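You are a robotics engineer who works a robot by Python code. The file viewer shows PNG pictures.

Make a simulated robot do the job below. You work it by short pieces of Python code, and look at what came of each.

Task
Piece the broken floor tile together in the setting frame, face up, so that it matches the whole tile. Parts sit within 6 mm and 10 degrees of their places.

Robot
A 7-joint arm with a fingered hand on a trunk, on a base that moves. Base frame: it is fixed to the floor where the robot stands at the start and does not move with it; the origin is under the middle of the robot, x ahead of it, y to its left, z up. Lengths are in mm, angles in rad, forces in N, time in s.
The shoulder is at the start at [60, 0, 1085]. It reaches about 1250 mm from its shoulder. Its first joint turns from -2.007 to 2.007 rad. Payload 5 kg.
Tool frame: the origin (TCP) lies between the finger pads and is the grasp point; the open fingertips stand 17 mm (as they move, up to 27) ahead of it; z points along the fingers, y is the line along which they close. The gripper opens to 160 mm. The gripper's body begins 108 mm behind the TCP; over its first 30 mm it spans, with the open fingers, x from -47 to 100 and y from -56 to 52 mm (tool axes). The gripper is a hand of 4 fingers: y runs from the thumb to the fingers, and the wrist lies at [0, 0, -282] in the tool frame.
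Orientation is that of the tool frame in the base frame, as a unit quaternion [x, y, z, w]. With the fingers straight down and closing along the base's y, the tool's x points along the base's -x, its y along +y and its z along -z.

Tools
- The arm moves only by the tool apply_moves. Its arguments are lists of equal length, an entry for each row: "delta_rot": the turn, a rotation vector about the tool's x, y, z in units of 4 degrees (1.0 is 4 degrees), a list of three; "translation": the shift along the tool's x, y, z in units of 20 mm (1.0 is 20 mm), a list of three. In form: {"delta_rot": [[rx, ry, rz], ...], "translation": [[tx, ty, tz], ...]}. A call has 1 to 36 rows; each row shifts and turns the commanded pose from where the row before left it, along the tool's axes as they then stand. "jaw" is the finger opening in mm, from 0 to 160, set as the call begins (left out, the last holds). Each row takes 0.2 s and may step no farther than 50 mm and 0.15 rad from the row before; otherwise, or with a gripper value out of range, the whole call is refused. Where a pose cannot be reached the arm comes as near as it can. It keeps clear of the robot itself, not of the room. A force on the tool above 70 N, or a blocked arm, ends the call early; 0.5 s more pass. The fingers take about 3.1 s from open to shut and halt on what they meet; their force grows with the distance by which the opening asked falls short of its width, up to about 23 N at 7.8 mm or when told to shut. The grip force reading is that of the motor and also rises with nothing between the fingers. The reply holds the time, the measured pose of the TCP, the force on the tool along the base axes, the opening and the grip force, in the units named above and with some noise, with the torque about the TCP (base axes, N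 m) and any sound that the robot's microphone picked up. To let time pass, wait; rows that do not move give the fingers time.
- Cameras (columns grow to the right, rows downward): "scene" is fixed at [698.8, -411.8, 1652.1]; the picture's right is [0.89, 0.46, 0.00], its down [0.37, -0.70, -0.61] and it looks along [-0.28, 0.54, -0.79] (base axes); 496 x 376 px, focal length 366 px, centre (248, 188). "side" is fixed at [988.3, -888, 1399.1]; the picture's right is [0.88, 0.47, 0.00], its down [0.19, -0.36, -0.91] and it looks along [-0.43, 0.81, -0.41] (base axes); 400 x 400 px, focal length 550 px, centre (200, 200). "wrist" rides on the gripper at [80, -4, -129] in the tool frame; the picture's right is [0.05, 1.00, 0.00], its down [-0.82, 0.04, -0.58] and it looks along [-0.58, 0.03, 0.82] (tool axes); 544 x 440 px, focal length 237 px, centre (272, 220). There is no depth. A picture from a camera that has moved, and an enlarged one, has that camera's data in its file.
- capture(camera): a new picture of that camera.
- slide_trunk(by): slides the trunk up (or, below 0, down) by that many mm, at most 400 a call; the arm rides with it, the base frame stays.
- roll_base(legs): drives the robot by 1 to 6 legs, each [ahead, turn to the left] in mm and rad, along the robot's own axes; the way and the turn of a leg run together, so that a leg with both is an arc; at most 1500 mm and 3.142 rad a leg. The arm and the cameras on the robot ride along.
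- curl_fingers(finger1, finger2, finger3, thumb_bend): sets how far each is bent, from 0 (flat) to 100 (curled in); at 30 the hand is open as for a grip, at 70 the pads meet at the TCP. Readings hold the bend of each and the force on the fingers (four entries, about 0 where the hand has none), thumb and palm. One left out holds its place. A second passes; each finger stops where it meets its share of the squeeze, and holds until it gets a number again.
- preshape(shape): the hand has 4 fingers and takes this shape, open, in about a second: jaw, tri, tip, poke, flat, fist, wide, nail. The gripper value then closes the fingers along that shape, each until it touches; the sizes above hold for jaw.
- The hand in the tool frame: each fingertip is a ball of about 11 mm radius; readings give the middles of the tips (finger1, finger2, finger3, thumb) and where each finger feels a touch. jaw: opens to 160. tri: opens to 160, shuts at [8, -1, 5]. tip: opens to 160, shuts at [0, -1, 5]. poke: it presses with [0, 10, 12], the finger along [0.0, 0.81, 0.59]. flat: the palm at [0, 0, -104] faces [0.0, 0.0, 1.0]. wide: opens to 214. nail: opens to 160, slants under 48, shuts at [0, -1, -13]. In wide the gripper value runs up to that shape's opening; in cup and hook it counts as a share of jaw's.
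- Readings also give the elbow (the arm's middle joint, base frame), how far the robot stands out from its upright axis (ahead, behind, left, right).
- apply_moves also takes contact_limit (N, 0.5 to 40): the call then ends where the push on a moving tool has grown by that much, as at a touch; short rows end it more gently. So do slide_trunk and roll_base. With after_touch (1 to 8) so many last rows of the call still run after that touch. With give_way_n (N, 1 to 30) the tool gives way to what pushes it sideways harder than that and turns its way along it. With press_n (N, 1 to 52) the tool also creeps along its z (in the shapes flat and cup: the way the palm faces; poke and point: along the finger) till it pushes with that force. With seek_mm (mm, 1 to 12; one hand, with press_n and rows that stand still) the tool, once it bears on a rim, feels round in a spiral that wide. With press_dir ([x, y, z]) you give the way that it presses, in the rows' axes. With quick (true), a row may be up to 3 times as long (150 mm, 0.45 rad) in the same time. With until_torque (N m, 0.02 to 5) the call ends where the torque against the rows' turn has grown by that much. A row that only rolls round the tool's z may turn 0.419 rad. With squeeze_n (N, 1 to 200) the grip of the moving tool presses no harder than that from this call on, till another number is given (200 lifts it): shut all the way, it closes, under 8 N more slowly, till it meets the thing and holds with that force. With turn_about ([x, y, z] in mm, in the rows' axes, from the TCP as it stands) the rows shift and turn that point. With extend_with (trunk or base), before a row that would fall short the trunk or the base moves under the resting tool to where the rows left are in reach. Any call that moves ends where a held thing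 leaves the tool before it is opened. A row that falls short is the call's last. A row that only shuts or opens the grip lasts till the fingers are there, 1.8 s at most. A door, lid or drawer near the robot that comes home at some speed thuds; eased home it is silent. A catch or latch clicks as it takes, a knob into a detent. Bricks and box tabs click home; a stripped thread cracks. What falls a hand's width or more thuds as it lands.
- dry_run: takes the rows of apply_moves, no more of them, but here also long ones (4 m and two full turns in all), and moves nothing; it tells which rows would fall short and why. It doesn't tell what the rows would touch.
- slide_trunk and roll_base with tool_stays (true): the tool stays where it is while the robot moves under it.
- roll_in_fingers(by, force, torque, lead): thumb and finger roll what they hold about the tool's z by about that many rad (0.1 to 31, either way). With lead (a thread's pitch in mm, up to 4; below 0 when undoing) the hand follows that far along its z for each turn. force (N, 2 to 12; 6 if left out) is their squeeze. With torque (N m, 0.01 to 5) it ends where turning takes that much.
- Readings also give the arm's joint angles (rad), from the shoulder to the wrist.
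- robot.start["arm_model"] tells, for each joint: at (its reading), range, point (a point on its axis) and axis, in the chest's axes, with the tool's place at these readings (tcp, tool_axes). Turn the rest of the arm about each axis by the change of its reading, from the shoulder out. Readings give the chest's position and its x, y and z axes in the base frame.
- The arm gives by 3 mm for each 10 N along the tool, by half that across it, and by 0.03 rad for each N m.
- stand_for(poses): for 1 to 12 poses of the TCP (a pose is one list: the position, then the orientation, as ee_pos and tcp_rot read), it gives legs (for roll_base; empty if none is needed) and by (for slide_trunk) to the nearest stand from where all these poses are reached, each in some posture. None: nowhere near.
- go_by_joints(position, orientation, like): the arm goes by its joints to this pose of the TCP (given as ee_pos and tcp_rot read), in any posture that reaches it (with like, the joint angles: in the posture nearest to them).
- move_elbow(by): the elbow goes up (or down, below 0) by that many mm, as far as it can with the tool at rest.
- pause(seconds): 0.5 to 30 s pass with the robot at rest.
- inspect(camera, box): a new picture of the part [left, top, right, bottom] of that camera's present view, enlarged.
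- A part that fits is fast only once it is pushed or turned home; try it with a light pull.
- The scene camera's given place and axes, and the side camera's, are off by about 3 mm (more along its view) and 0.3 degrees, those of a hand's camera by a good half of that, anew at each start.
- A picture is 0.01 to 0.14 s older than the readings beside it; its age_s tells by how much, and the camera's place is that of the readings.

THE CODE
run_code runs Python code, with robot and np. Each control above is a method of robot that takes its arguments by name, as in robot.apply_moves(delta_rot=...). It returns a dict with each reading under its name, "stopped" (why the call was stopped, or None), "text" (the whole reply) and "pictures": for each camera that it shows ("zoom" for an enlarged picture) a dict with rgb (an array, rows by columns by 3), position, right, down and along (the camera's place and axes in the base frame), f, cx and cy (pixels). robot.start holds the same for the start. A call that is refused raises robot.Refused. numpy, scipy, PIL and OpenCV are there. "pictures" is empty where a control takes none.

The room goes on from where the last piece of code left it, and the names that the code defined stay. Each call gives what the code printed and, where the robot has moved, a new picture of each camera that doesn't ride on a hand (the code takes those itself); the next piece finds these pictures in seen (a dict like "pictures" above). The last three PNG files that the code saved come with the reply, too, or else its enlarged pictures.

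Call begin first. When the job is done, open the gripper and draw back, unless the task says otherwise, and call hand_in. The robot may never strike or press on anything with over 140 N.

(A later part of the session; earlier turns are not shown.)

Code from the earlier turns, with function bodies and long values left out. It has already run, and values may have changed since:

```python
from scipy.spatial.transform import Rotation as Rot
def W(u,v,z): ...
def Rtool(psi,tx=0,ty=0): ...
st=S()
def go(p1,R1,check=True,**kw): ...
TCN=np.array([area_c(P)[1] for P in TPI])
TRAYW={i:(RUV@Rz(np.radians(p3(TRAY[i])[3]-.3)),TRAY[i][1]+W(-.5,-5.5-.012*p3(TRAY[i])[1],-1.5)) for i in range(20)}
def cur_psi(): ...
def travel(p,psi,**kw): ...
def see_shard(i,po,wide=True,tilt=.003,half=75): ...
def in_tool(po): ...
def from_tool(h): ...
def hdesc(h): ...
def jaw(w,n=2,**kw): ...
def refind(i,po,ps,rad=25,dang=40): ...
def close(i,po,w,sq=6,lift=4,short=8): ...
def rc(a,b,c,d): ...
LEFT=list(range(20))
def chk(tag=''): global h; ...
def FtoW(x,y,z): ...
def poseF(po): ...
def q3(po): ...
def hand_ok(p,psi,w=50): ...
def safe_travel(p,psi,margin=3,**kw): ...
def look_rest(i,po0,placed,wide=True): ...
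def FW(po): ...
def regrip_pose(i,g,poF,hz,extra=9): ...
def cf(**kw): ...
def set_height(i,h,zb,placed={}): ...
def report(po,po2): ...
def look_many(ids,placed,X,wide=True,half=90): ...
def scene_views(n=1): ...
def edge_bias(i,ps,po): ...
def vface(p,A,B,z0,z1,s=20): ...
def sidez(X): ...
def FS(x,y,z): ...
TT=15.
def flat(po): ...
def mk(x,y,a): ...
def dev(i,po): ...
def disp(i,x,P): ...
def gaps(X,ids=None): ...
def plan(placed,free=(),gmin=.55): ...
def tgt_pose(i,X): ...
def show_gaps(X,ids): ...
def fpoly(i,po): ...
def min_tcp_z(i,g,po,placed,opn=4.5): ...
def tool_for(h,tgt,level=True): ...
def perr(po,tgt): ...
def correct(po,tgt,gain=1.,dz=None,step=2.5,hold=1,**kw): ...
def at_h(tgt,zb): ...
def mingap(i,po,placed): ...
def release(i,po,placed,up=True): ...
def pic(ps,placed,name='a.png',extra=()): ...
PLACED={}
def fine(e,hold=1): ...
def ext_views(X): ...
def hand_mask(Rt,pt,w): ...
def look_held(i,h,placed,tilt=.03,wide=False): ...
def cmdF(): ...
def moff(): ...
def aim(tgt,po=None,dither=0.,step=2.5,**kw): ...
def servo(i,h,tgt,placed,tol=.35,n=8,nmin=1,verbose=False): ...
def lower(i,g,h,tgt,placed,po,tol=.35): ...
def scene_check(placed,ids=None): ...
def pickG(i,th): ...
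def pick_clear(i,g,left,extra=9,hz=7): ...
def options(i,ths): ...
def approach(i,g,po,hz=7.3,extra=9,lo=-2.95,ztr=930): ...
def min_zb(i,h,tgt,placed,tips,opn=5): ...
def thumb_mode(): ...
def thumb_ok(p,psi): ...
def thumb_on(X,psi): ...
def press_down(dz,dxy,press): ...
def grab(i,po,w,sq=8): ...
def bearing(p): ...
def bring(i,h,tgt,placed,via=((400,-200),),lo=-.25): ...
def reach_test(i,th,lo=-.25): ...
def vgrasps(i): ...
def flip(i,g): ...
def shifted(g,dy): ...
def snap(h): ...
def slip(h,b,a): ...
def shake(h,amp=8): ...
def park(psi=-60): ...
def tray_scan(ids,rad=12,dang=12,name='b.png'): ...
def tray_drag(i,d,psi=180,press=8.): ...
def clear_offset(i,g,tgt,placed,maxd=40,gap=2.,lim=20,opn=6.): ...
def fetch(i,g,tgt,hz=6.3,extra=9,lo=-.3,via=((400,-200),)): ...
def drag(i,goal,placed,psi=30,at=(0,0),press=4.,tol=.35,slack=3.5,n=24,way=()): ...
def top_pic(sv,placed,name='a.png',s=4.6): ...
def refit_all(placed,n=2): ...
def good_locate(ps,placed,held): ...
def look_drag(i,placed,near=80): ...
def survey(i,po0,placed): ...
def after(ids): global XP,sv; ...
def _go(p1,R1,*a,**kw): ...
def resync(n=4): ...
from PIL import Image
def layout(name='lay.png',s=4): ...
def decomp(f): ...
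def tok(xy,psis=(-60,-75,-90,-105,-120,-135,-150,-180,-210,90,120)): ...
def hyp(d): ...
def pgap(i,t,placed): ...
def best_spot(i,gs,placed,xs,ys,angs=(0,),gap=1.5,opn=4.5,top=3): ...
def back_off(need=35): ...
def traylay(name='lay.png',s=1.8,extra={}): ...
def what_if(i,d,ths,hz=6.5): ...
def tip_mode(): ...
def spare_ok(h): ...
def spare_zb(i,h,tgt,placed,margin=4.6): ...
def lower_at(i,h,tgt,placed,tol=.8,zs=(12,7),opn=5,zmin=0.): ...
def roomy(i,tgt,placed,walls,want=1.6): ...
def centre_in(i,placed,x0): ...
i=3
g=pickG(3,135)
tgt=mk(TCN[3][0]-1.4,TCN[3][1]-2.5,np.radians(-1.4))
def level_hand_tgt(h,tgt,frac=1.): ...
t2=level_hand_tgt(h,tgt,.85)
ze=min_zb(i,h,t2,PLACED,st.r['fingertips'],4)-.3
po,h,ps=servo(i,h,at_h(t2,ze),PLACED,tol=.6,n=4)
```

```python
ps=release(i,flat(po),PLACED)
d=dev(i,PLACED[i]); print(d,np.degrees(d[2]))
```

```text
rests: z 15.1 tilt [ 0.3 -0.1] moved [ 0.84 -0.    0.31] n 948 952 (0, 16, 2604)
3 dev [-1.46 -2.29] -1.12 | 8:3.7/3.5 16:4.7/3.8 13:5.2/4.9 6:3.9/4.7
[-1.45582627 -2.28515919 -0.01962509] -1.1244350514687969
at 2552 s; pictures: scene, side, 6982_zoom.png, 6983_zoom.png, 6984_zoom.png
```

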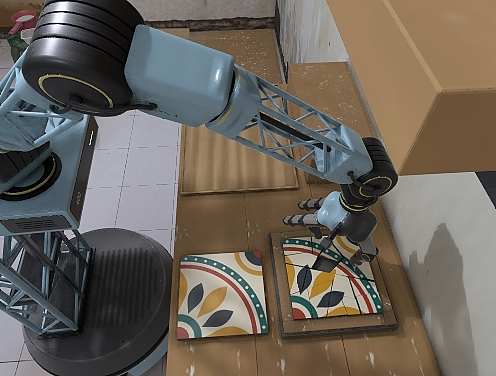

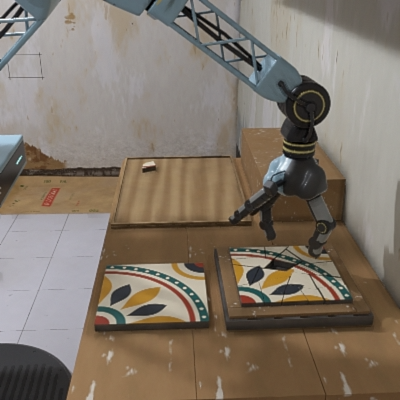

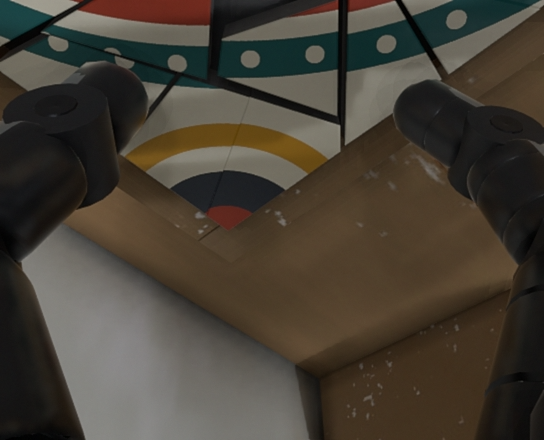

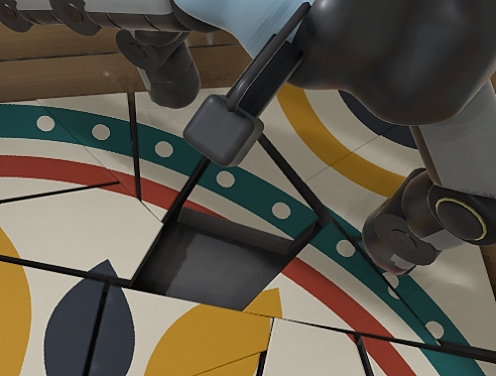

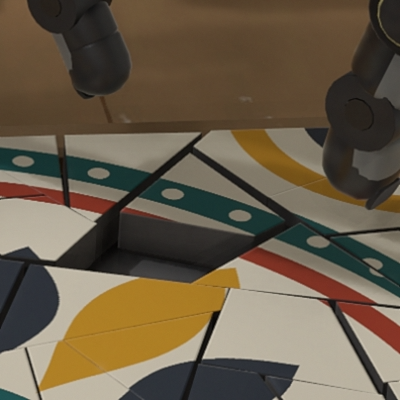

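```python
a=dev(3,PLACED[3])[2]
for d in ((0,3),(0.3,3.5),(0.3,4)): print(d,round(pgap(3,mk(*(TCN[3]+d),a),PLACED),2))
back_off()
ps=drag(3,TCN[3]+[0.2,3.8],PLACED,psi=135)
after([0])
for k in PLACED: print(k,np.round(dev(k,PLACED[k]),2))
print(centre_in(0,PLACED,[1,0,0]))
```

```text
(0, 3) 0.23
(0.3, 3.5) -0.26
(0.3, 4) -0.47
  drag 3: steps 6 left [-0.   -0.25] lag [2.7 0.2] F 2.6 n 566
  rests: z 15.0 tilt [0.3 0. ] moved [ 0.52 -0.51  0.7 ] n 776 780 (0, 8, 1253)
3 dev [0.72 3.54] -0.34 | 8:2.1/1.2 16:-0.0/-0.3 13:0.3/0.2 6:7.3/7.9
0 dev [ 0.14 -0.11] 0.02 | 11:3.4/3.5 8:4.3/4.1 15:2.5/2.8 6:5.4/6.8 3:4.9/4.7
9 [-1.41 -1.03 -0.  ]
4 [-1.12 -1.   -0.  ]
2 [-1.14 -1.13  0.  ]
14 [-3.27 -1.78 -0.  ]
11 [-0.67 -2.2  -0.  ]
15 [-1.02  0.62  0.01]
18 [-1.03  0.59  0.01]
10 [-3.11  1.13  0.  ]
8 [-1.98  0.95 -0.02]
16 [0.53 1.12 0.  ]
13 [0.33 2.25 0.01]
5 [ 1.07 -1.09  0.  ]
7 [-1.64 -0.37  0.03]
19 [-1.54 -1.1   0.  ]
17 [-1.94 -1.71 -0.02]
12 [ 0.01 -2.32 -0.01]
1 [ 0.8   1.69 -0.01]
6 [ 3.24 -3.33  0.03]
3 [ 0.78  3.53 -0.  ]
(array([ 2.15078746, -0.13861863]), np.float64(-0.15525123489270726), np.float64(4.027318858131618))
at 2586 s; pictures: scene, side, top.png
```

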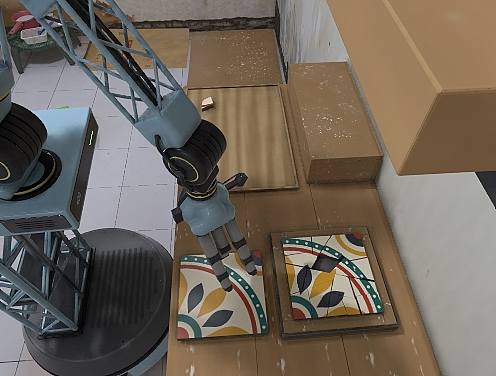

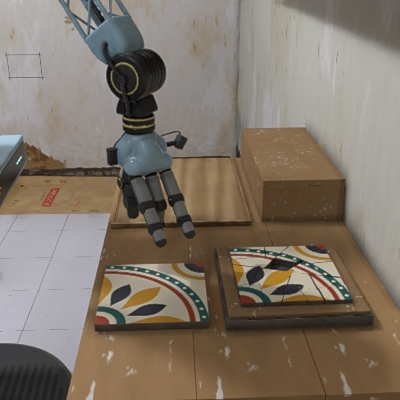

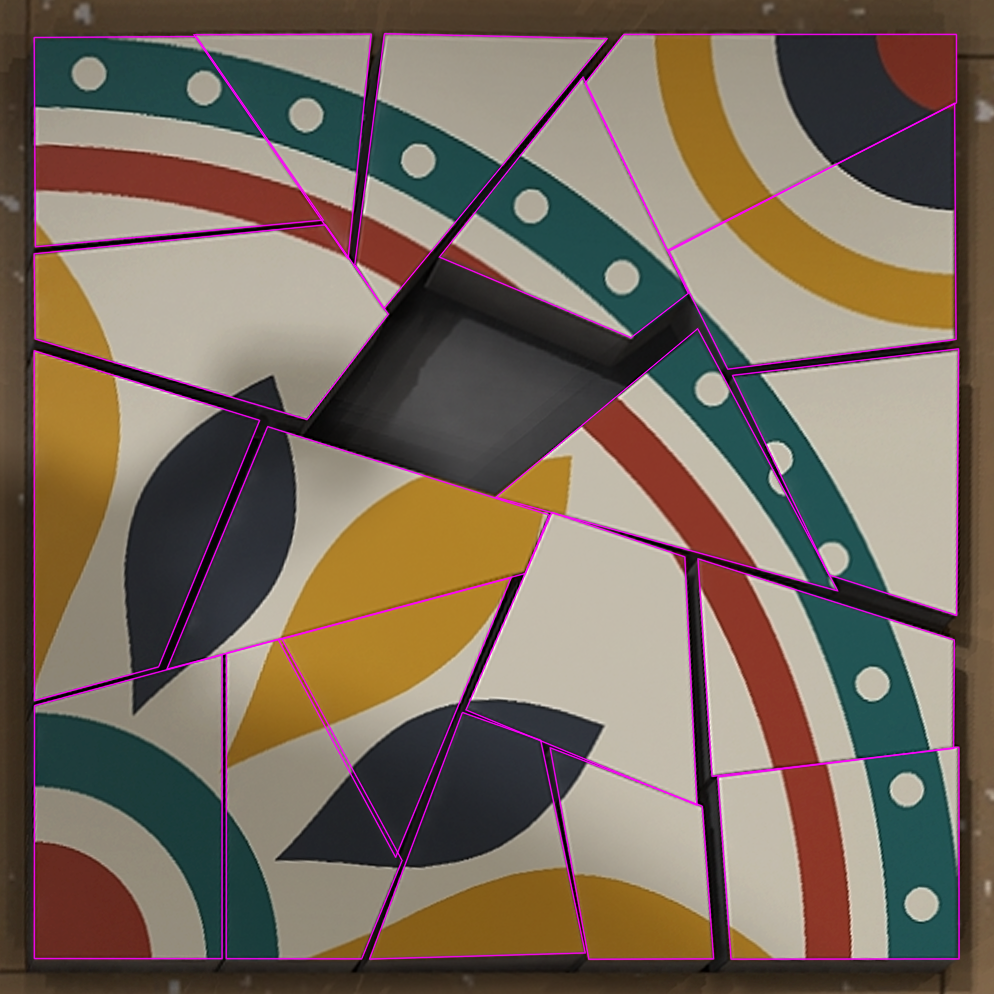

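```python
i=0; g=pickG(0,69)
tgt=mk(TCN[0][0]+2.1,TCN[0][1]-0.1,0)
po,im=approach(i,g,TRAYW[i],hz=8.2,extra=9)
h=grab(i,po,g['w']); h=shake(h,5)
LEFT.remove(i)
po,h,ps=bring(i,h,tgt,PLACED,lo=-.3,via=((370,100,0),(400,-200)))
t2=level_hand_tgt(h,tgt,.85)
print(dev(i,po),min_zb(i,h,tgt,PLACED,st.r['fingertips'],4),min_zb(i,h,t2,PLACED,st.r['fingertips'],4),spare_zb(i,h,t2,PLACED),np.degrees(cur_psi()))
```

```text
refind 0 0.81 [-0.8  1.1 -3.9 -0.2] 251
ready 0 at [-0.73 -0.03  8.41] tilt(x,y) [0.04 0.01] yaw 21.00 258 err [-0.76 -0.4  -0.21] [0.1, 0.0, 0.1, 0.0, 0.0, 0.1]
 held at [-0.39  3.28  8.09] tilt(x,y) [ 0.29 -0.78] yaw 20.66 [0.0, 4.8, 0.1, 0.0, 4.5, 0.0] [9.0, 61.0, 0.0, 63.0] 63.2
 lifted at [-0.37  3.3   8.07] tilt(x,y) [ 0.36 -0.94] yaw 20.65 213 [0.0, 4.6, 0.0, 0.0, 4.4, 0.0]
 slip in shake 0.92 [0.1, 4.6, 0.1, 0.0, 4.5, 0.0]
Traceback (most recent call last):
  File "code166", line 4, in <module>
    h=grab(i,po,g['w']); h=shake(h,5)
                           ~~~~~^^^^^
  File "code84", line 13, in shake
    s=slip(h,b,a); print(' slip in shake',round(s,2),st.r['finger forces']); assert s<.45
                                                                                    ^^^^^
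AssertionError
at 2601 s; pictures: scene, side, 7101_zoom.png, 7102_zoom.png, 7107_zoom.png
```

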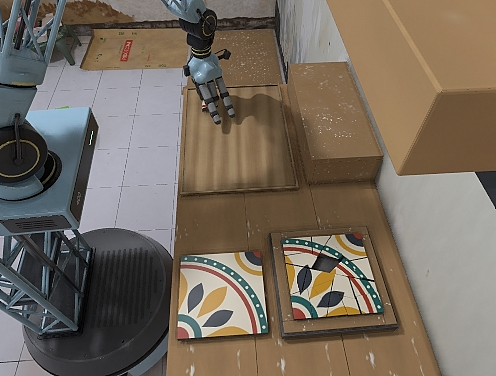

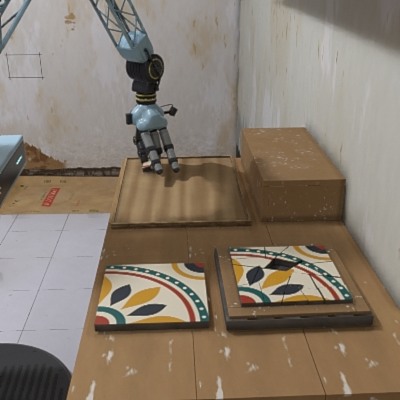

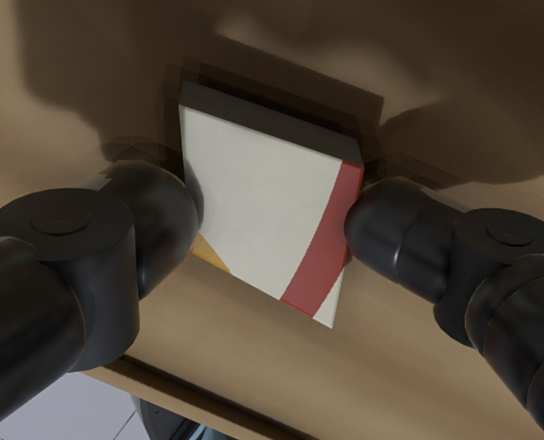

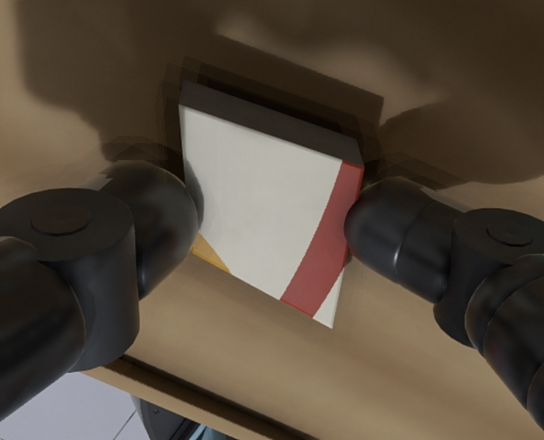

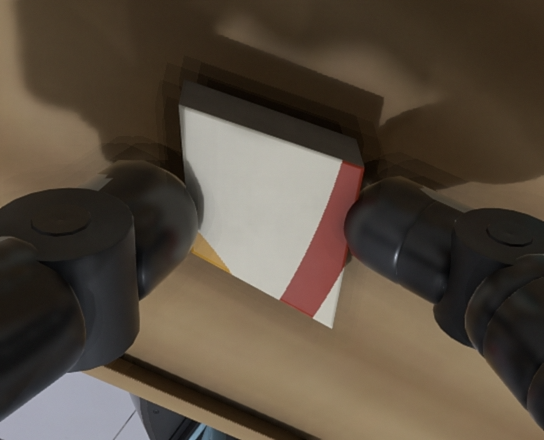

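```python
def hnow(h):
    po,inf,im=see_shard(i,from_tool(h),False,0.1); return in_tool(po),inf['n']
h1,n=hnow(h); print(hdesc(h),'\n',hdesc(h1),n)
for d in ([0,0,6],[0,0,-6],[4,0,0],[-4,0,0]): go(st.p+d,st.R,check=False,step=8,hold=1)
h2,n=hnow(h1); print(hdesc(h2),n,st.r['finger forces'])
```

```text
at [-0.37  3.3   8.07] tilt(x,y) [ 0.36 -0.94] yaw 20.65 
 at [-0.37  3.3   8.07] tilt(x,y) [ 0.35 -0.94] yaw 20.65 211
at [-0.35  3.3   8.05] tilt(x,y) [ 0.39 -0.96] yaw 20.64 213 [0.1, 4.8, 0.0, 0.0, 4.6, 0.0]
at 2603 s; pictures: scene, side, 7109_zoom.png, 7114_zoom.png
```

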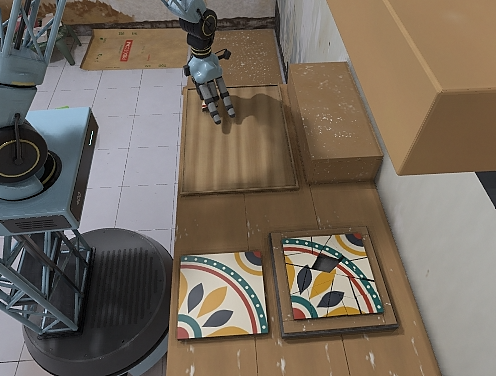

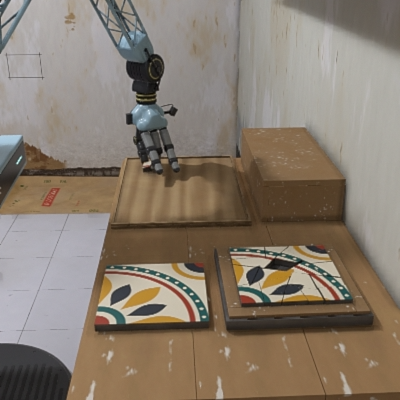

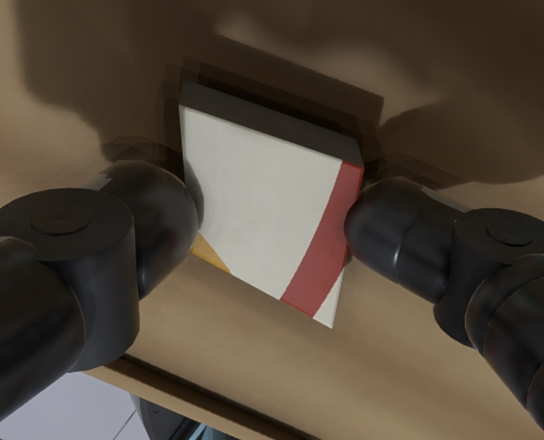

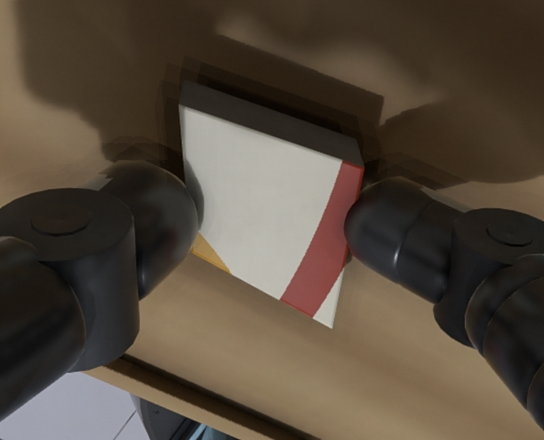

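```python
h=h2; LEFT.remove(i)
po,h,ps=bring(i,h,tgt,PLACED,lo=-.3,via=((370,100,0),(400,-200)))
t2=level_hand_tgt(h,tgt,.85)
print(dev(i,po),min_zb(i,h,tgt,PLACED,st.r['fingertips'],4),min_zb(i,h,t2,PLACED,st.r['fingertips'],4),spare_zb(i,h,t2,PLACED),np.degrees(cur_psi()))
```

```text
zb 18.5 err [ 0.24 -0.68] rot [-0.14 -0.3  -0.16] tries 4 gap 3.33 | at [-0.14  3.32  8.04] tilt(x,y) [ 0.4  -0.71] yaw 20.66 n 224 ext [63, 128] dz -0.02 (0, 7, 2357)
[1.86376817 0.57647157 0.00280463] 12.73610569001516 12.327912774110173 0 69.63977023067388
at 2625 s; pictures: scene, side, 7159_zoom.png, 7160_zoom.png, 7161_zoom.png
```

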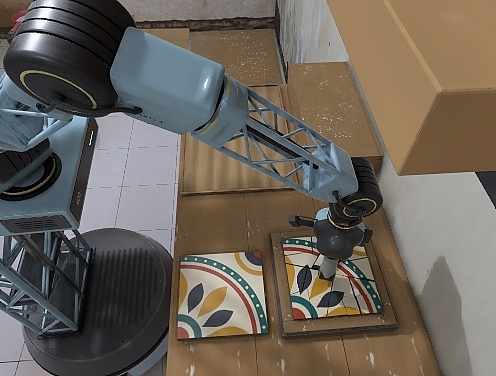

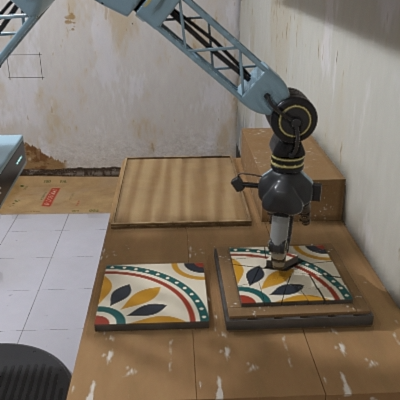

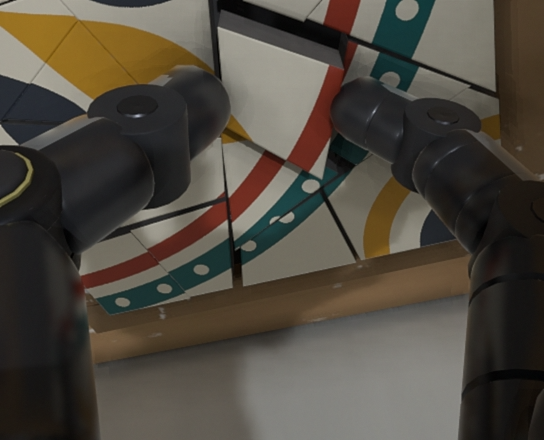

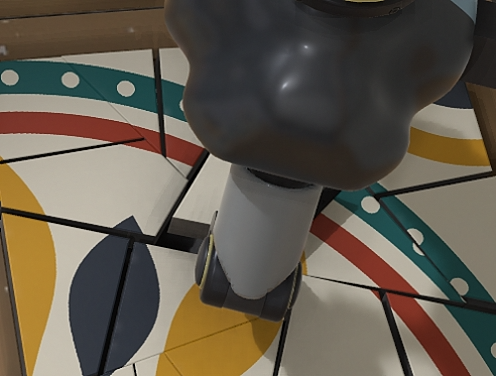

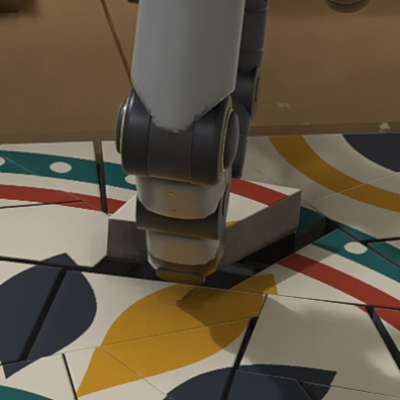

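```python
ze=min_zb(i,h,t2,PLACED,st.r['fingertips'],4)-.3
po,h,ps=servo(i,h,at_h(t2,17.5),PLACED,tol=.5,n=5,nmin=2)
aim(at_h(t2,14.5),step=1.5,contact_limit=6)
po,h,ps=servo(i,h,at_h(t2,14.5),PLACED,tol=.6,n=4)
aim(at_h(t2,ze),step=1.5,contact_limit=6)
po,h,ps=servo(i,h,at_h(t2,ze),PLACED,tol=.6,n=4)
print(ze,st.r['finger forces'],st.r['force'],pgap(i,flat(po),PLACED))
assert pgap(i,flat(po),PLACED)>2.8
ps=release(i,flat(po),PLACED)
d=dev(i,PLACED[i]); print(d,np.degrees(d[2]))
```

```text
zb 17.5 err [0.   0.44] rot [ 0.1   0.11 -0.11] tries 1 gap 3.56 | at [-0.2   3.35  8.13] tilt(x,y) [ 0.38 -0.89] yaw 20.64 n 226 ext [65, 116] dz -0.01 (0, 7, 2359)
  zb 14.5 err [ 0.3  -0.43] rot [ 0.08  0.12 -0.14] tries 0 gap 3.52 | at [-0.21  3.34  8.13] tilt(x,y) [ 0.37 -0.88] yaw 20.68 n 227 ext [64, 117] dz -0.1 (0, 7, 2374)
  zb 12.3 err [ 0.24 -0.11] rot [-0.03  0.26 -0.13] tries 1 gap 3.80 | at [-0.16  3.34  7.98] tilt(x,y) [ 0.29 -0.73] yaw 20.66 n 227 ext [63, 123] dz 0.08 (0, 7, 2359)
12.027912774110172 [0.1, 4.6, 0.0, 0.1, 4.4, 0.0] [1.0, -0.6, 0.0] 3.7961861723947545
  rests: z 15.0 tilt [-0.1 -0.3] moved [-0.15  1.79 -2.41] n 533 534 (0, 10, 3305)
0 dev [1.78 1.86] -2.29 | 11:6.9/5.6 8:4.5/4.7 15:1.5/2.9 6:4.8/7.7 3:1.9/3.5
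[ 1.78226343  1.86459588 -0.03992166] -2.2873423710296223
at 2631 s; pictures: scene, side, 7203_zoom.png, 7204_zoom.png, 7205_zoom.png
```

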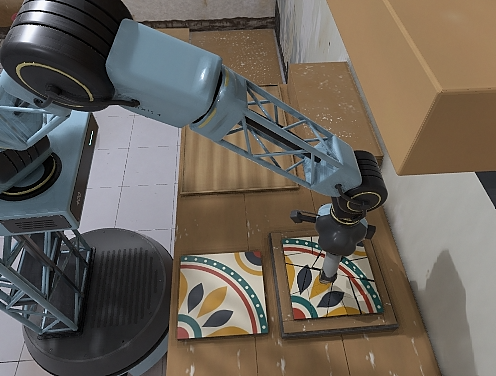

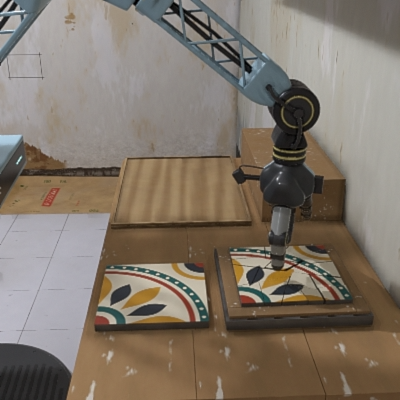

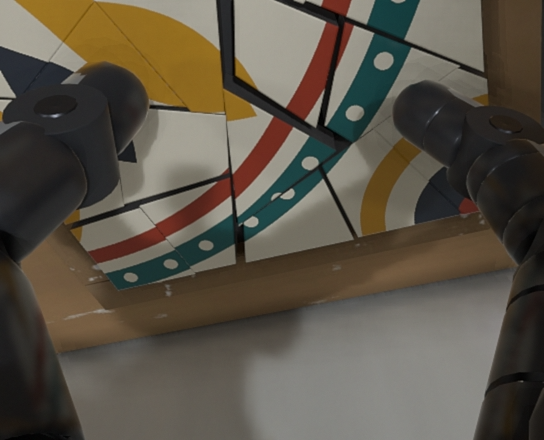

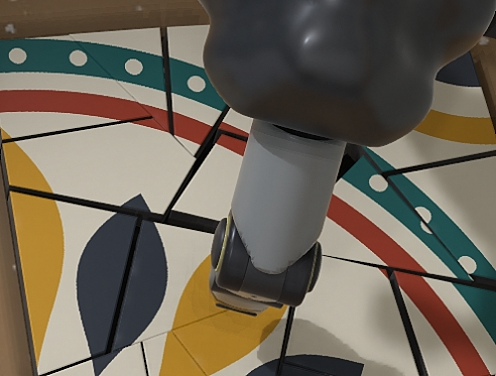

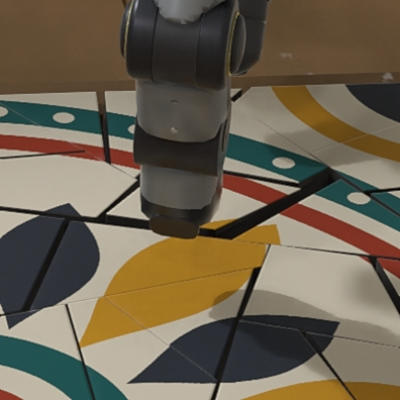

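```python
park(); 
for k,goal,psi in ((0,(0,-0.3),-100),(3,(0,0.3),-100),(6,(0.2,-0.2),-120)):
    i=k
    if st.r['shape']=='wide': back_off()
    ps=drag(k,TCN[k]+goal,PLACED,psi=psi)
after([])
def table():
    for k in sorted(PLACED):
        d=dev(k,PLACED[k]); print(k,np.round(d[:2],1),round(float(np.hypot(*d[:2])),1),round(float(np.degrees(d[2])),1),end=' | ')
    print()
table()
```

```text
drag 0: steps 1 left [0.17 0.01] lag [0.2 0. ] F 2.8 n 264
  rests: z 15.1 tilt [ 0.2 -0.5] moved [-0.71 -0.37 -0.  ] n 270 269 (0, 8, 2579)
0 dev [-0.88 -0.67] -2.27 | 11:3.6/2.4 8:4.0/4.2 15:1.0/2.4 6:4.4/7.3 3:5.3/6.8
  drag 3: steps 2 left [-0.19 -0.34] lag [-0.4 -1.1] F 4.0 n 231
  rests: z 14.9 tilt [ 1.  -0.2] moved [-0.22 -1.67 -0.23] n 337 327 (0, 8, 2975)
3 dev [-0.03 -1.03] -0.43 | 8:4.3/3.6 16:2.7/2.4 13:3.1/3.0 6:4.2/4.8 0:0.8/2.2
  drag 6: steps 3 left [ 0.04 -0.42] lag [-2.3  0.3] F 3.7 n 379
  rests: z 14.9 tilt [-0.3 -0. ] moved [-0.96 -0.65 -0.18] n 576 581 (0, 7, 2631)
6 dev [-0.81 -0.43] 1.03 | 11:2.3/2.7 12:2.8/3.5 17:2.0/3.2 1:2.8/3.9 13:3.6/3.8 0:-0.3/2.0 3:-0.2/0.1
  refit 11 [-0.01  0.13  0.33] 1004 0.11
  refit 0 [-0.04  0.09  0.25] 624 0.08
Traceback (most recent call last):
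  File "code170", line 6, in <module>
    after([])
    ~~~~~^^^^
  File "code61", line 45, in plan
    s=opt.least_squares(f,np.zeros(A.shape[1]),x_scale=np.tile([1,1,.02],len(var))); X=dict(X0); X.update({i:s.x[3*k:3*k+3] for k,i in enumerate(var)}); return X
                                   ~~~~~~~^^^
IndexError: tuple index out of range
at 2691 s; pictures: scene, side, 7368_zoom.png, 7369_zoom.png, 7370_zoom.png
```

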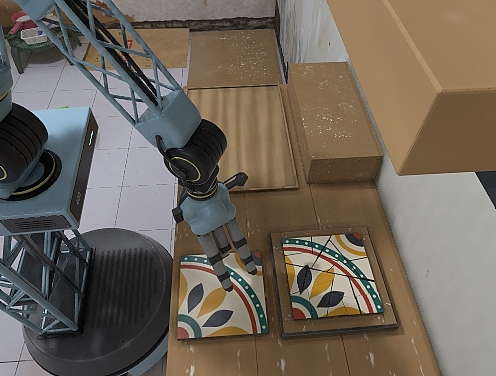

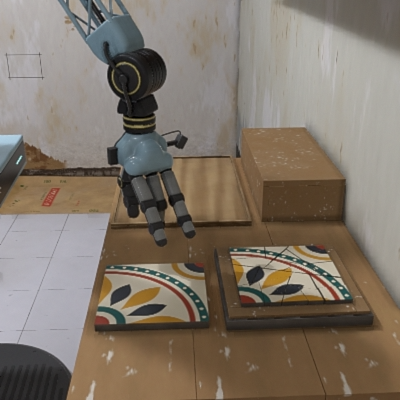

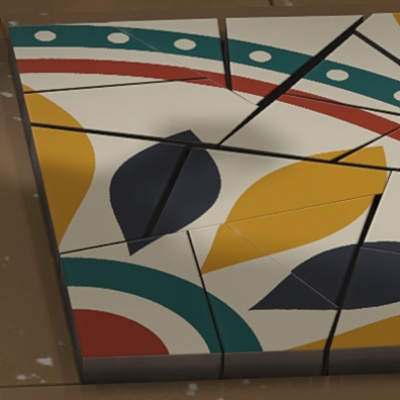

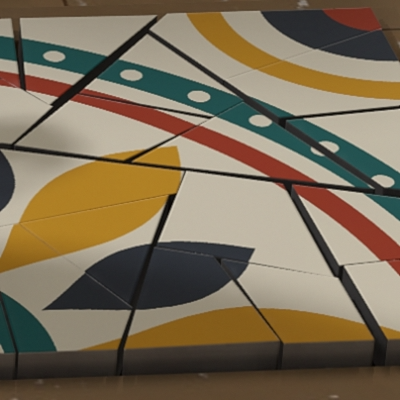

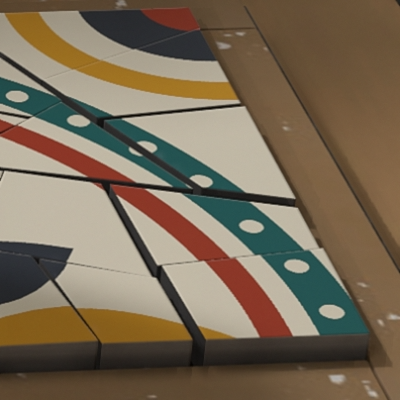

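```python
_plan0=globals().get('_plan0',plan)
def plan(placed,free=(),gmin=.55):
    return {k:dev(k,p) for k,p in placed.items()} if len(placed)==20 and not free else _plan0(placed,free,gmin)
def table():
    for k in sorted(PLACED):
        d=dev(k,PLACED[k]); print(f"{k}: ({d[0]:.1f},{d[1]:.1f}) |{np.hypot(*d[:2]):.1f}| {np.degrees(d[2]):.1f}deg")
after([]); table()
```

```text
0: (-0.9,-0.6) |1.1| -2.0deg
1: (0.9,1.8) |2.0| -0.2deg
2: (-1.1,-1.1) |1.6| 0.0deg
3: (-0.1,-0.9) |0.9| -0.3deg
4: (-1.1,-1.0) |1.5| -0.0deg
5: (1.1,-1.1) |1.5| 0.1deg
6: (-0.9,-0.3) |0.9| 1.0deg
7: (-1.6,-0.4) |1.7| 1.6deg
8: (-2.0,1.0) |2.2| -1.2deg
9: (-1.4,-1.0) |1.7| -0.1deg
10: (-3.1,1.1) |3.3| 0.2deg
11: (-0.7,-2.1) |2.2| 0.1deg
12: (0.0,-2.3) |2.3| -0.4deg
13: (0.3,2.2) |2.3| 0.4deg
14: (-3.3,-1.8) |3.7| -0.2deg
15: (-1.0,0.6) |1.2| 0.7deg
16: (0.5,1.1) |1.2| 0.0deg
17: (-1.9,-1.6) |2.5| -1.3deg
18: (-1.0,0.6) |1.2| 0.3deg
19: (-1.5,-1.1) |1.9| 0.2deg
at 2698 s; pictures: scene, side, top.png
```

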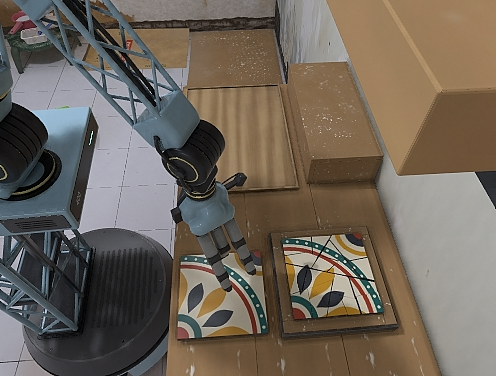

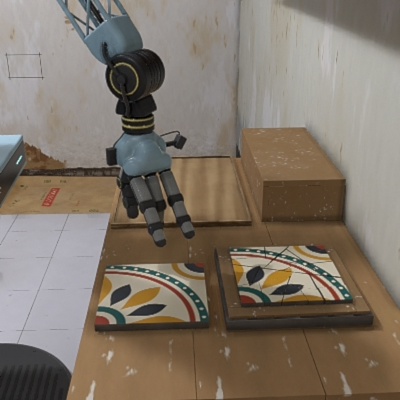

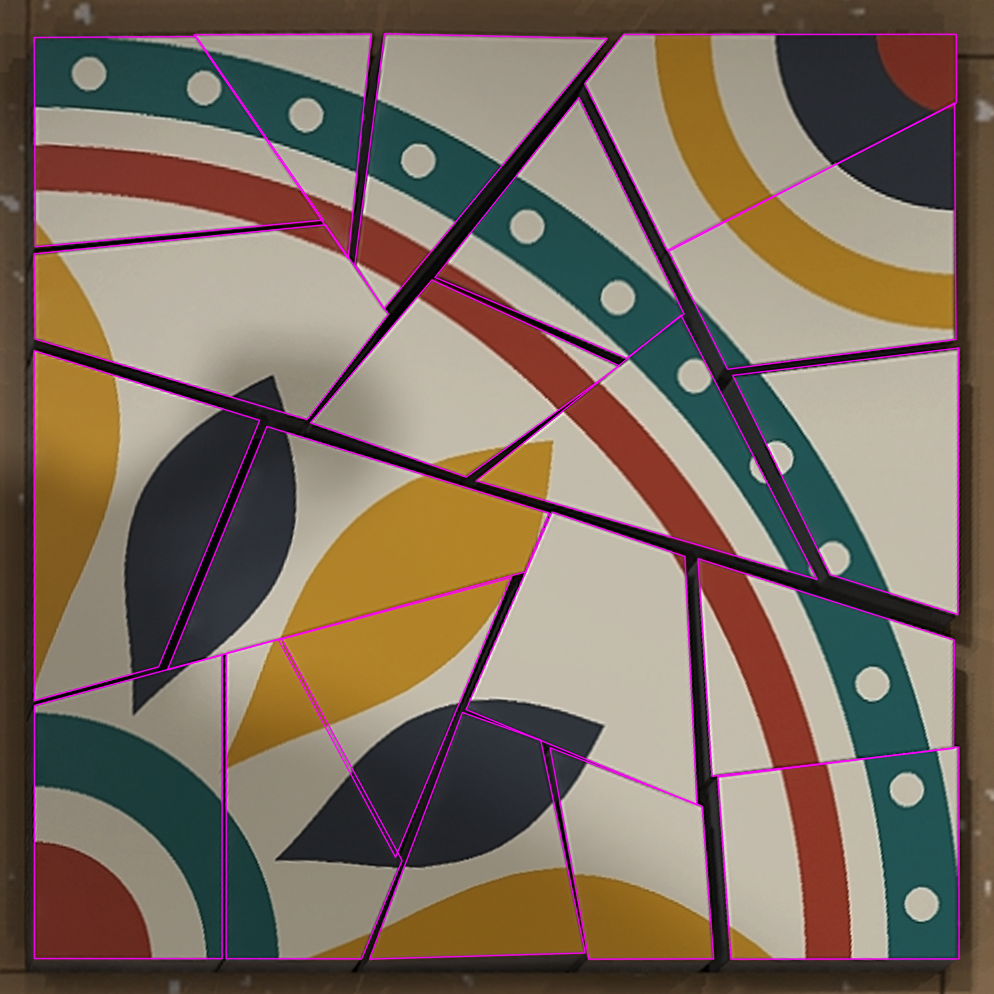

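```python
for k,goal,psi in ((1,(0.3,0.3),-140),(13,(0.2,0.8),-130),(12,(0.3,0.0),-150),(17,(0.4,0.1),-140)):
    i=k
    if st.r['shape']=='wide': back_off()
    ps=drag(k,TCN[k]+goal,PLACED,psi=psi)
after([]); table()
```

```text
drag 1: steps 5 left [0.46 0.57] lag [1.5 1.2] F 4.4 n 481
  rests: z 14.9 tilt [0.2 0.1] moved [-0.04  0.09  0.03] n 599 599 (0, 16, 2985)
1 dev [-0.2  -0.17] -0.2 | -1:1.5/1.3 12:3.2/3.3 6:1.1/2.1 13:3.3/3.8
  drag 13: steps 3 left [0.12 0.06] lag [ 0.  -1.8] F 4.6 n 515
  rests: z 15.0 tilt [ 0.3 -0.3] moved [-0.75 -0.71  0.19] n 700 701 (0, 13, 3122)
13 dev [-0.67  0.03] 0.16 | -1:1.8/2.0 16:1.7/1.6 6:1.7/2.0 3:1.3/1.2 1:1.3/1.6
  drag 12: steps 2 left [-0.17  0.47] lag [0.  1.8] F 4.7 n 666
  rests: z 14.9 tilt [ 0.3 -0.2] moved [-0.11 -0.05  0.02] n 863 865 (0, 16, 2647)
12 dev [ 0.35 -0.52] -0.51 | -1:1.0/0.8 6:1.0/1.7 1:1.3/1.5 17:4.0/3.3 5:2.1/1.6
  drag 17: steps 5 left [-0.11 -0.59] lag [ 1.9 -1.4] F 3.3 n 358
  rests: z 15.3 tilt [ 0.4 -0.3] moved [-0.07  0.09  0.06] n 405 423 (0, 10, 2545)
17 dev [0.44 0.77] -0.81 | 6:-0.9/0.1 14:3.4/3.7 11:1.3/1.6 19:3.8/3.2 7:3.8/3.0 12:1.2/1.0 5:2.2/2.1
  refit 6 [ 0.6   0.67 -1.13] 952 0.1
0: (-0.9,-0.6) |1.1| -2.0deg
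1: (-0.2,-0.1) |0.2| -0.3deg
2: (-1.1,-1.1) |1.6| 0.0deg
3: (-0.2,-0.9) |0.9| -0.3deg
4: (-1.1,-1.0) |1.5| -0.0deg
5: (1.1,-1.0) |1.5| 0.1deg
6: (-0.3,0.3) |0.4| -0.1deg
7: (-1.7,-0.4) |1.7| 1.6deg
8: (-2.0,1.0) |2.2| -1.2deg
9: (-1.4,-1.0) |1.7| -0.1deg
10: (-3.1,1.1) |3.3| 0.2deg
11: (-0.7,-2.1) |2.2| 0.1deg
12: (0.4,-0.6) |0.7| -0.5deg
13: (-0.6,0.0) |0.6| 0.2deg
14: (-3.3,-1.8) |3.7| -0.2deg
15: (-1.0,0.6) |1.2| 0.7deg
16: (0.5,1.2) |1.2| 0.1deg
17: (0.5,0.8) |0.9| -1.0deg
18: (-1.0,0.6) |1.2| 0.3deg
19: (-1.5,-1.1) |1.9| 0.2deg
at 2764 s; pictures: scene, side, top.png
```

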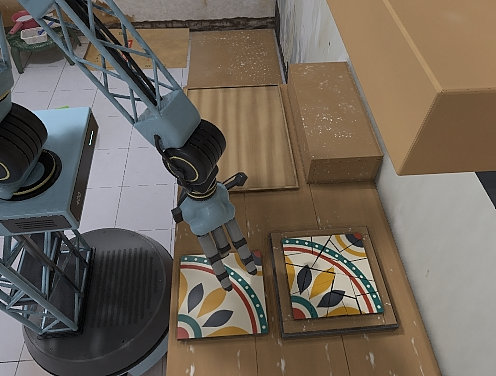

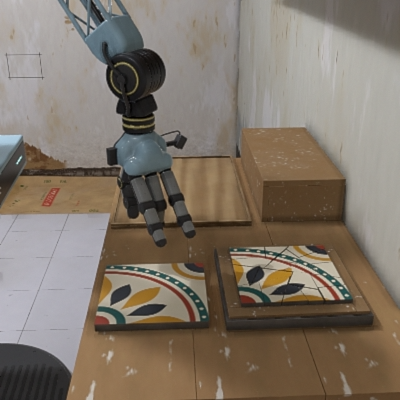

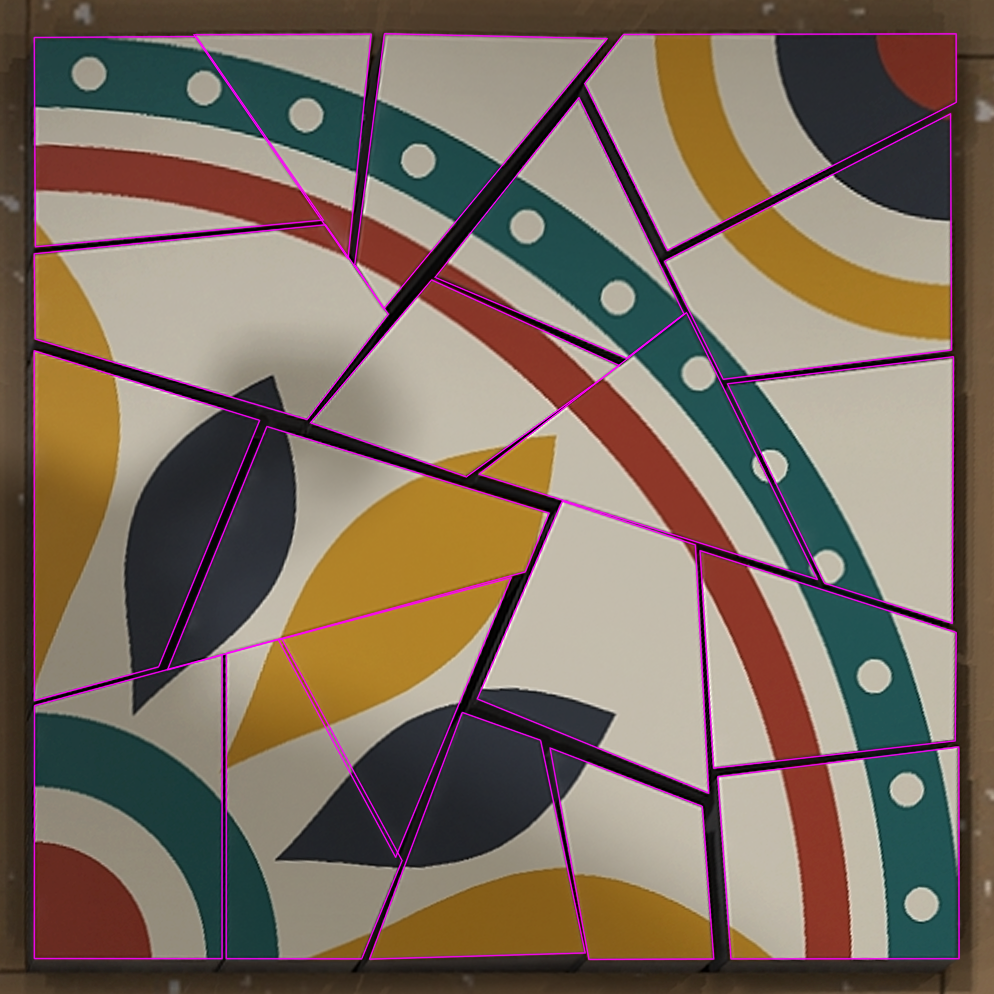

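```python
for k,goal,psi in ((11,(0.,0.),-90),(14,(-0.3,0.),-90),(8,(-0.3,0.6),-80),(10,(-0.7,0.7),-70)):
    i=k
    if st.r['shape']=='wide': back_off()
    ps=drag(k,TCN[k]+goal,PLACED,psi=psi)
after([]); table()
```

```text
drag 11: steps 5 left [ 0.11 -0.69] lag [ 0.8 -2.3] F 5.2 n 613
  rests: z 15.0 tilt [-0.  -0.1] moved [ 0.13 -0.69  0.01] n 685 682 (0, 6, 1990)
11 dev [0.02 0.01] -0.05 | 14:2.0/2.1 4:1.9/1.9 9:1.8/1.9 6:1.5/1.5 15:1.7/1.8 0:1.3/0.1 17:1.5/1.7 2:1.8/1.9
  drag 14: steps 7 left [-0.42 -0.57] lag [-2.1 -0.4] F 3.5 n 272
  rests: z 15.1 tilt [-0.3 -0.6] moved [-1.12 -1.43 -0.2 ] n 426 429 (0, 8, 1459)
14 dev [-1.   -0.86] -0.15 | 11:1.7/1.8 7:0.6/-0.4 17:1.5/2.0 9:1.6/1.6
  drag 8: steps 3 left [-0.2  -0.26] lag [ 1.9 -0.8] F 3.6 n 566
  rests: z 15.1 tilt [-0.3  0.1] moved [-0.1  -0.05  0.06] n 821 823 (0, 15, 2927)
8 dev [-0.21  0.81] -1.14 | -1:1.1/0.1 3:2.7/2.0 0:2.3/2.5 16:1.0/0.8 15:1.6/1.2 10:4.6/3.5
  drag 10: steps 4 left [0.02 0.58] lag [-0.1  2.9] F 4.9 n 370
  rests: z 15.0 tilt [0.1 0.1] moved [ 0.34 -0.13  0.07] n 757 750 (0, 12, 2960)
10 dev [-0.38 -0.01] 0.63 | -1:1.0/1.5 18:1.2/1.4 15:1.6/1.6 8:1.9/0.4
  refit 7 [ 0.82 -0.14 -1.44] 500 0.07
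  refit 0 [0.16 0.65 0.17] 623 0.06
0: (-0.8,0.1) |0.8| -1.8deg
1: (-0.2,-0.1) |0.2| -0.3deg
2: (-1.1,-1.1) |1.6| 0.0deg
3: (-0.1,-0.9) |0.9| -0.3deg
4: (-1.1,-1.0) |1.5| -0.0deg
5: (1.1,-1.0) |1.5| 0.1deg
6: (-0.3,0.4) |0.5| -0.1deg
7: (-0.8,-0.5) |1.0| 0.2deg
8: (-0.3,0.9) |0.9| -1.2deg
9: (-1.5,-1.1) |1.9| 0.2deg
10: (-0.4,0.0) |0.4| 0.6deg
11: (0.0,0.1) |0.1| -0.1deg
12: (0.4,-0.6) |0.7| -0.5deg
13: (-0.6,0.0) |0.6| 0.2deg
14: (-0.9,-0.8) |1.2| -0.0deg
15: (-1.0,0.6) |1.2| 0.6deg
16: (0.5,1.2) |1.2| 0.1deg
17: (0.5,0.8) |0.9| -1.0deg
18: (-1.1,0.6) |1.2| 0.2deg
19: (-1.4,-1.2) |1.8| 0.2deg
at 2834 s; pictures: scene, side, top.png
```

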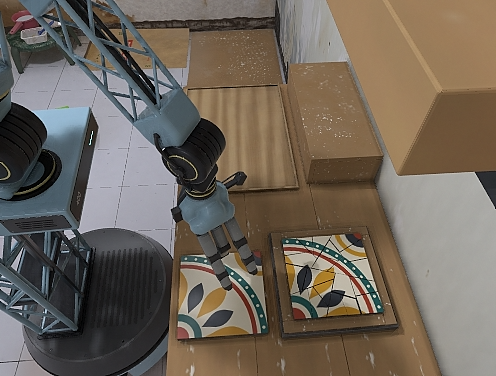

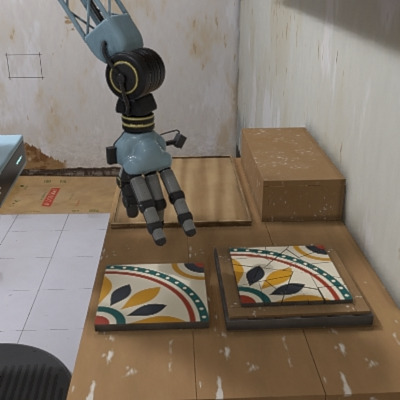

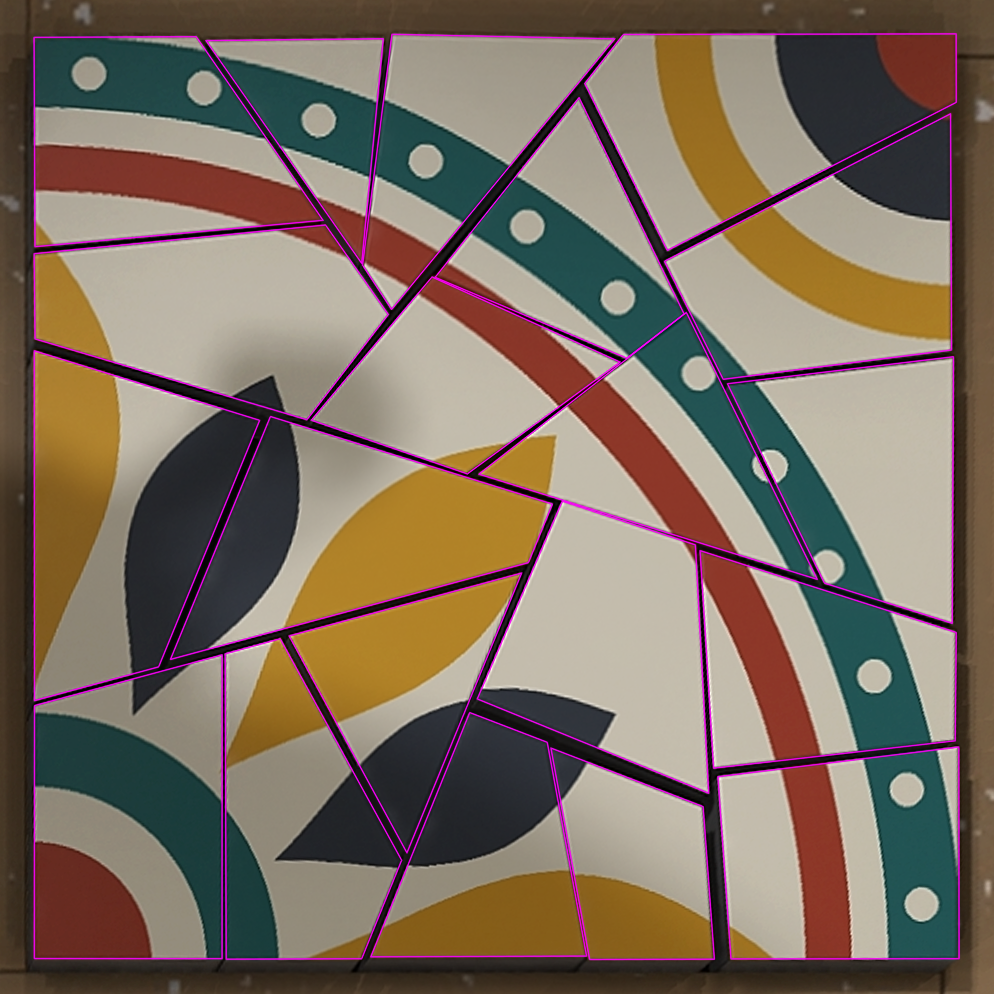

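```python
go(np.r_[st.p[:2],1000],Rtool(cur_psi()),step=25,acc=8)
travel(W(340,80,1030),np.radians(-60),step=35,acc=10,hold=1)
st.r=robot.preshape(shape='jaw'); jaw(160,3)
robot.pause(seconds=3)
a=robot.inspect(camera='scene',box=[165,190,410,376])['pictures']['zoom']['rgb']
b=robot.inspect(camera='side',box=[212,190,378,356])['pictures']['zoom']['rgb']
c=robot.inspect(camera='scene',box=[268,222,402,340])['pictures']['zoom']['rgb']
for n,x in (('f1.png',a),('f2.png',b),('f3.png',c)):
    im=Image.fromarray(np.uint8(x)); im.resize((im.width*2,im.height*2),Image.LANCZOS).save(n)
print(st.r['opening'],st.r['finger forces'],st.r['ee_pos'])
```

```text
159.8 [0.1, 0.0, 0.0, 0.0, 0.0, 0.0] [247.8, 247.1, 1028.1]
at 2843 s; pictures: scene, side, f1.png, f2.png, f3.png
```

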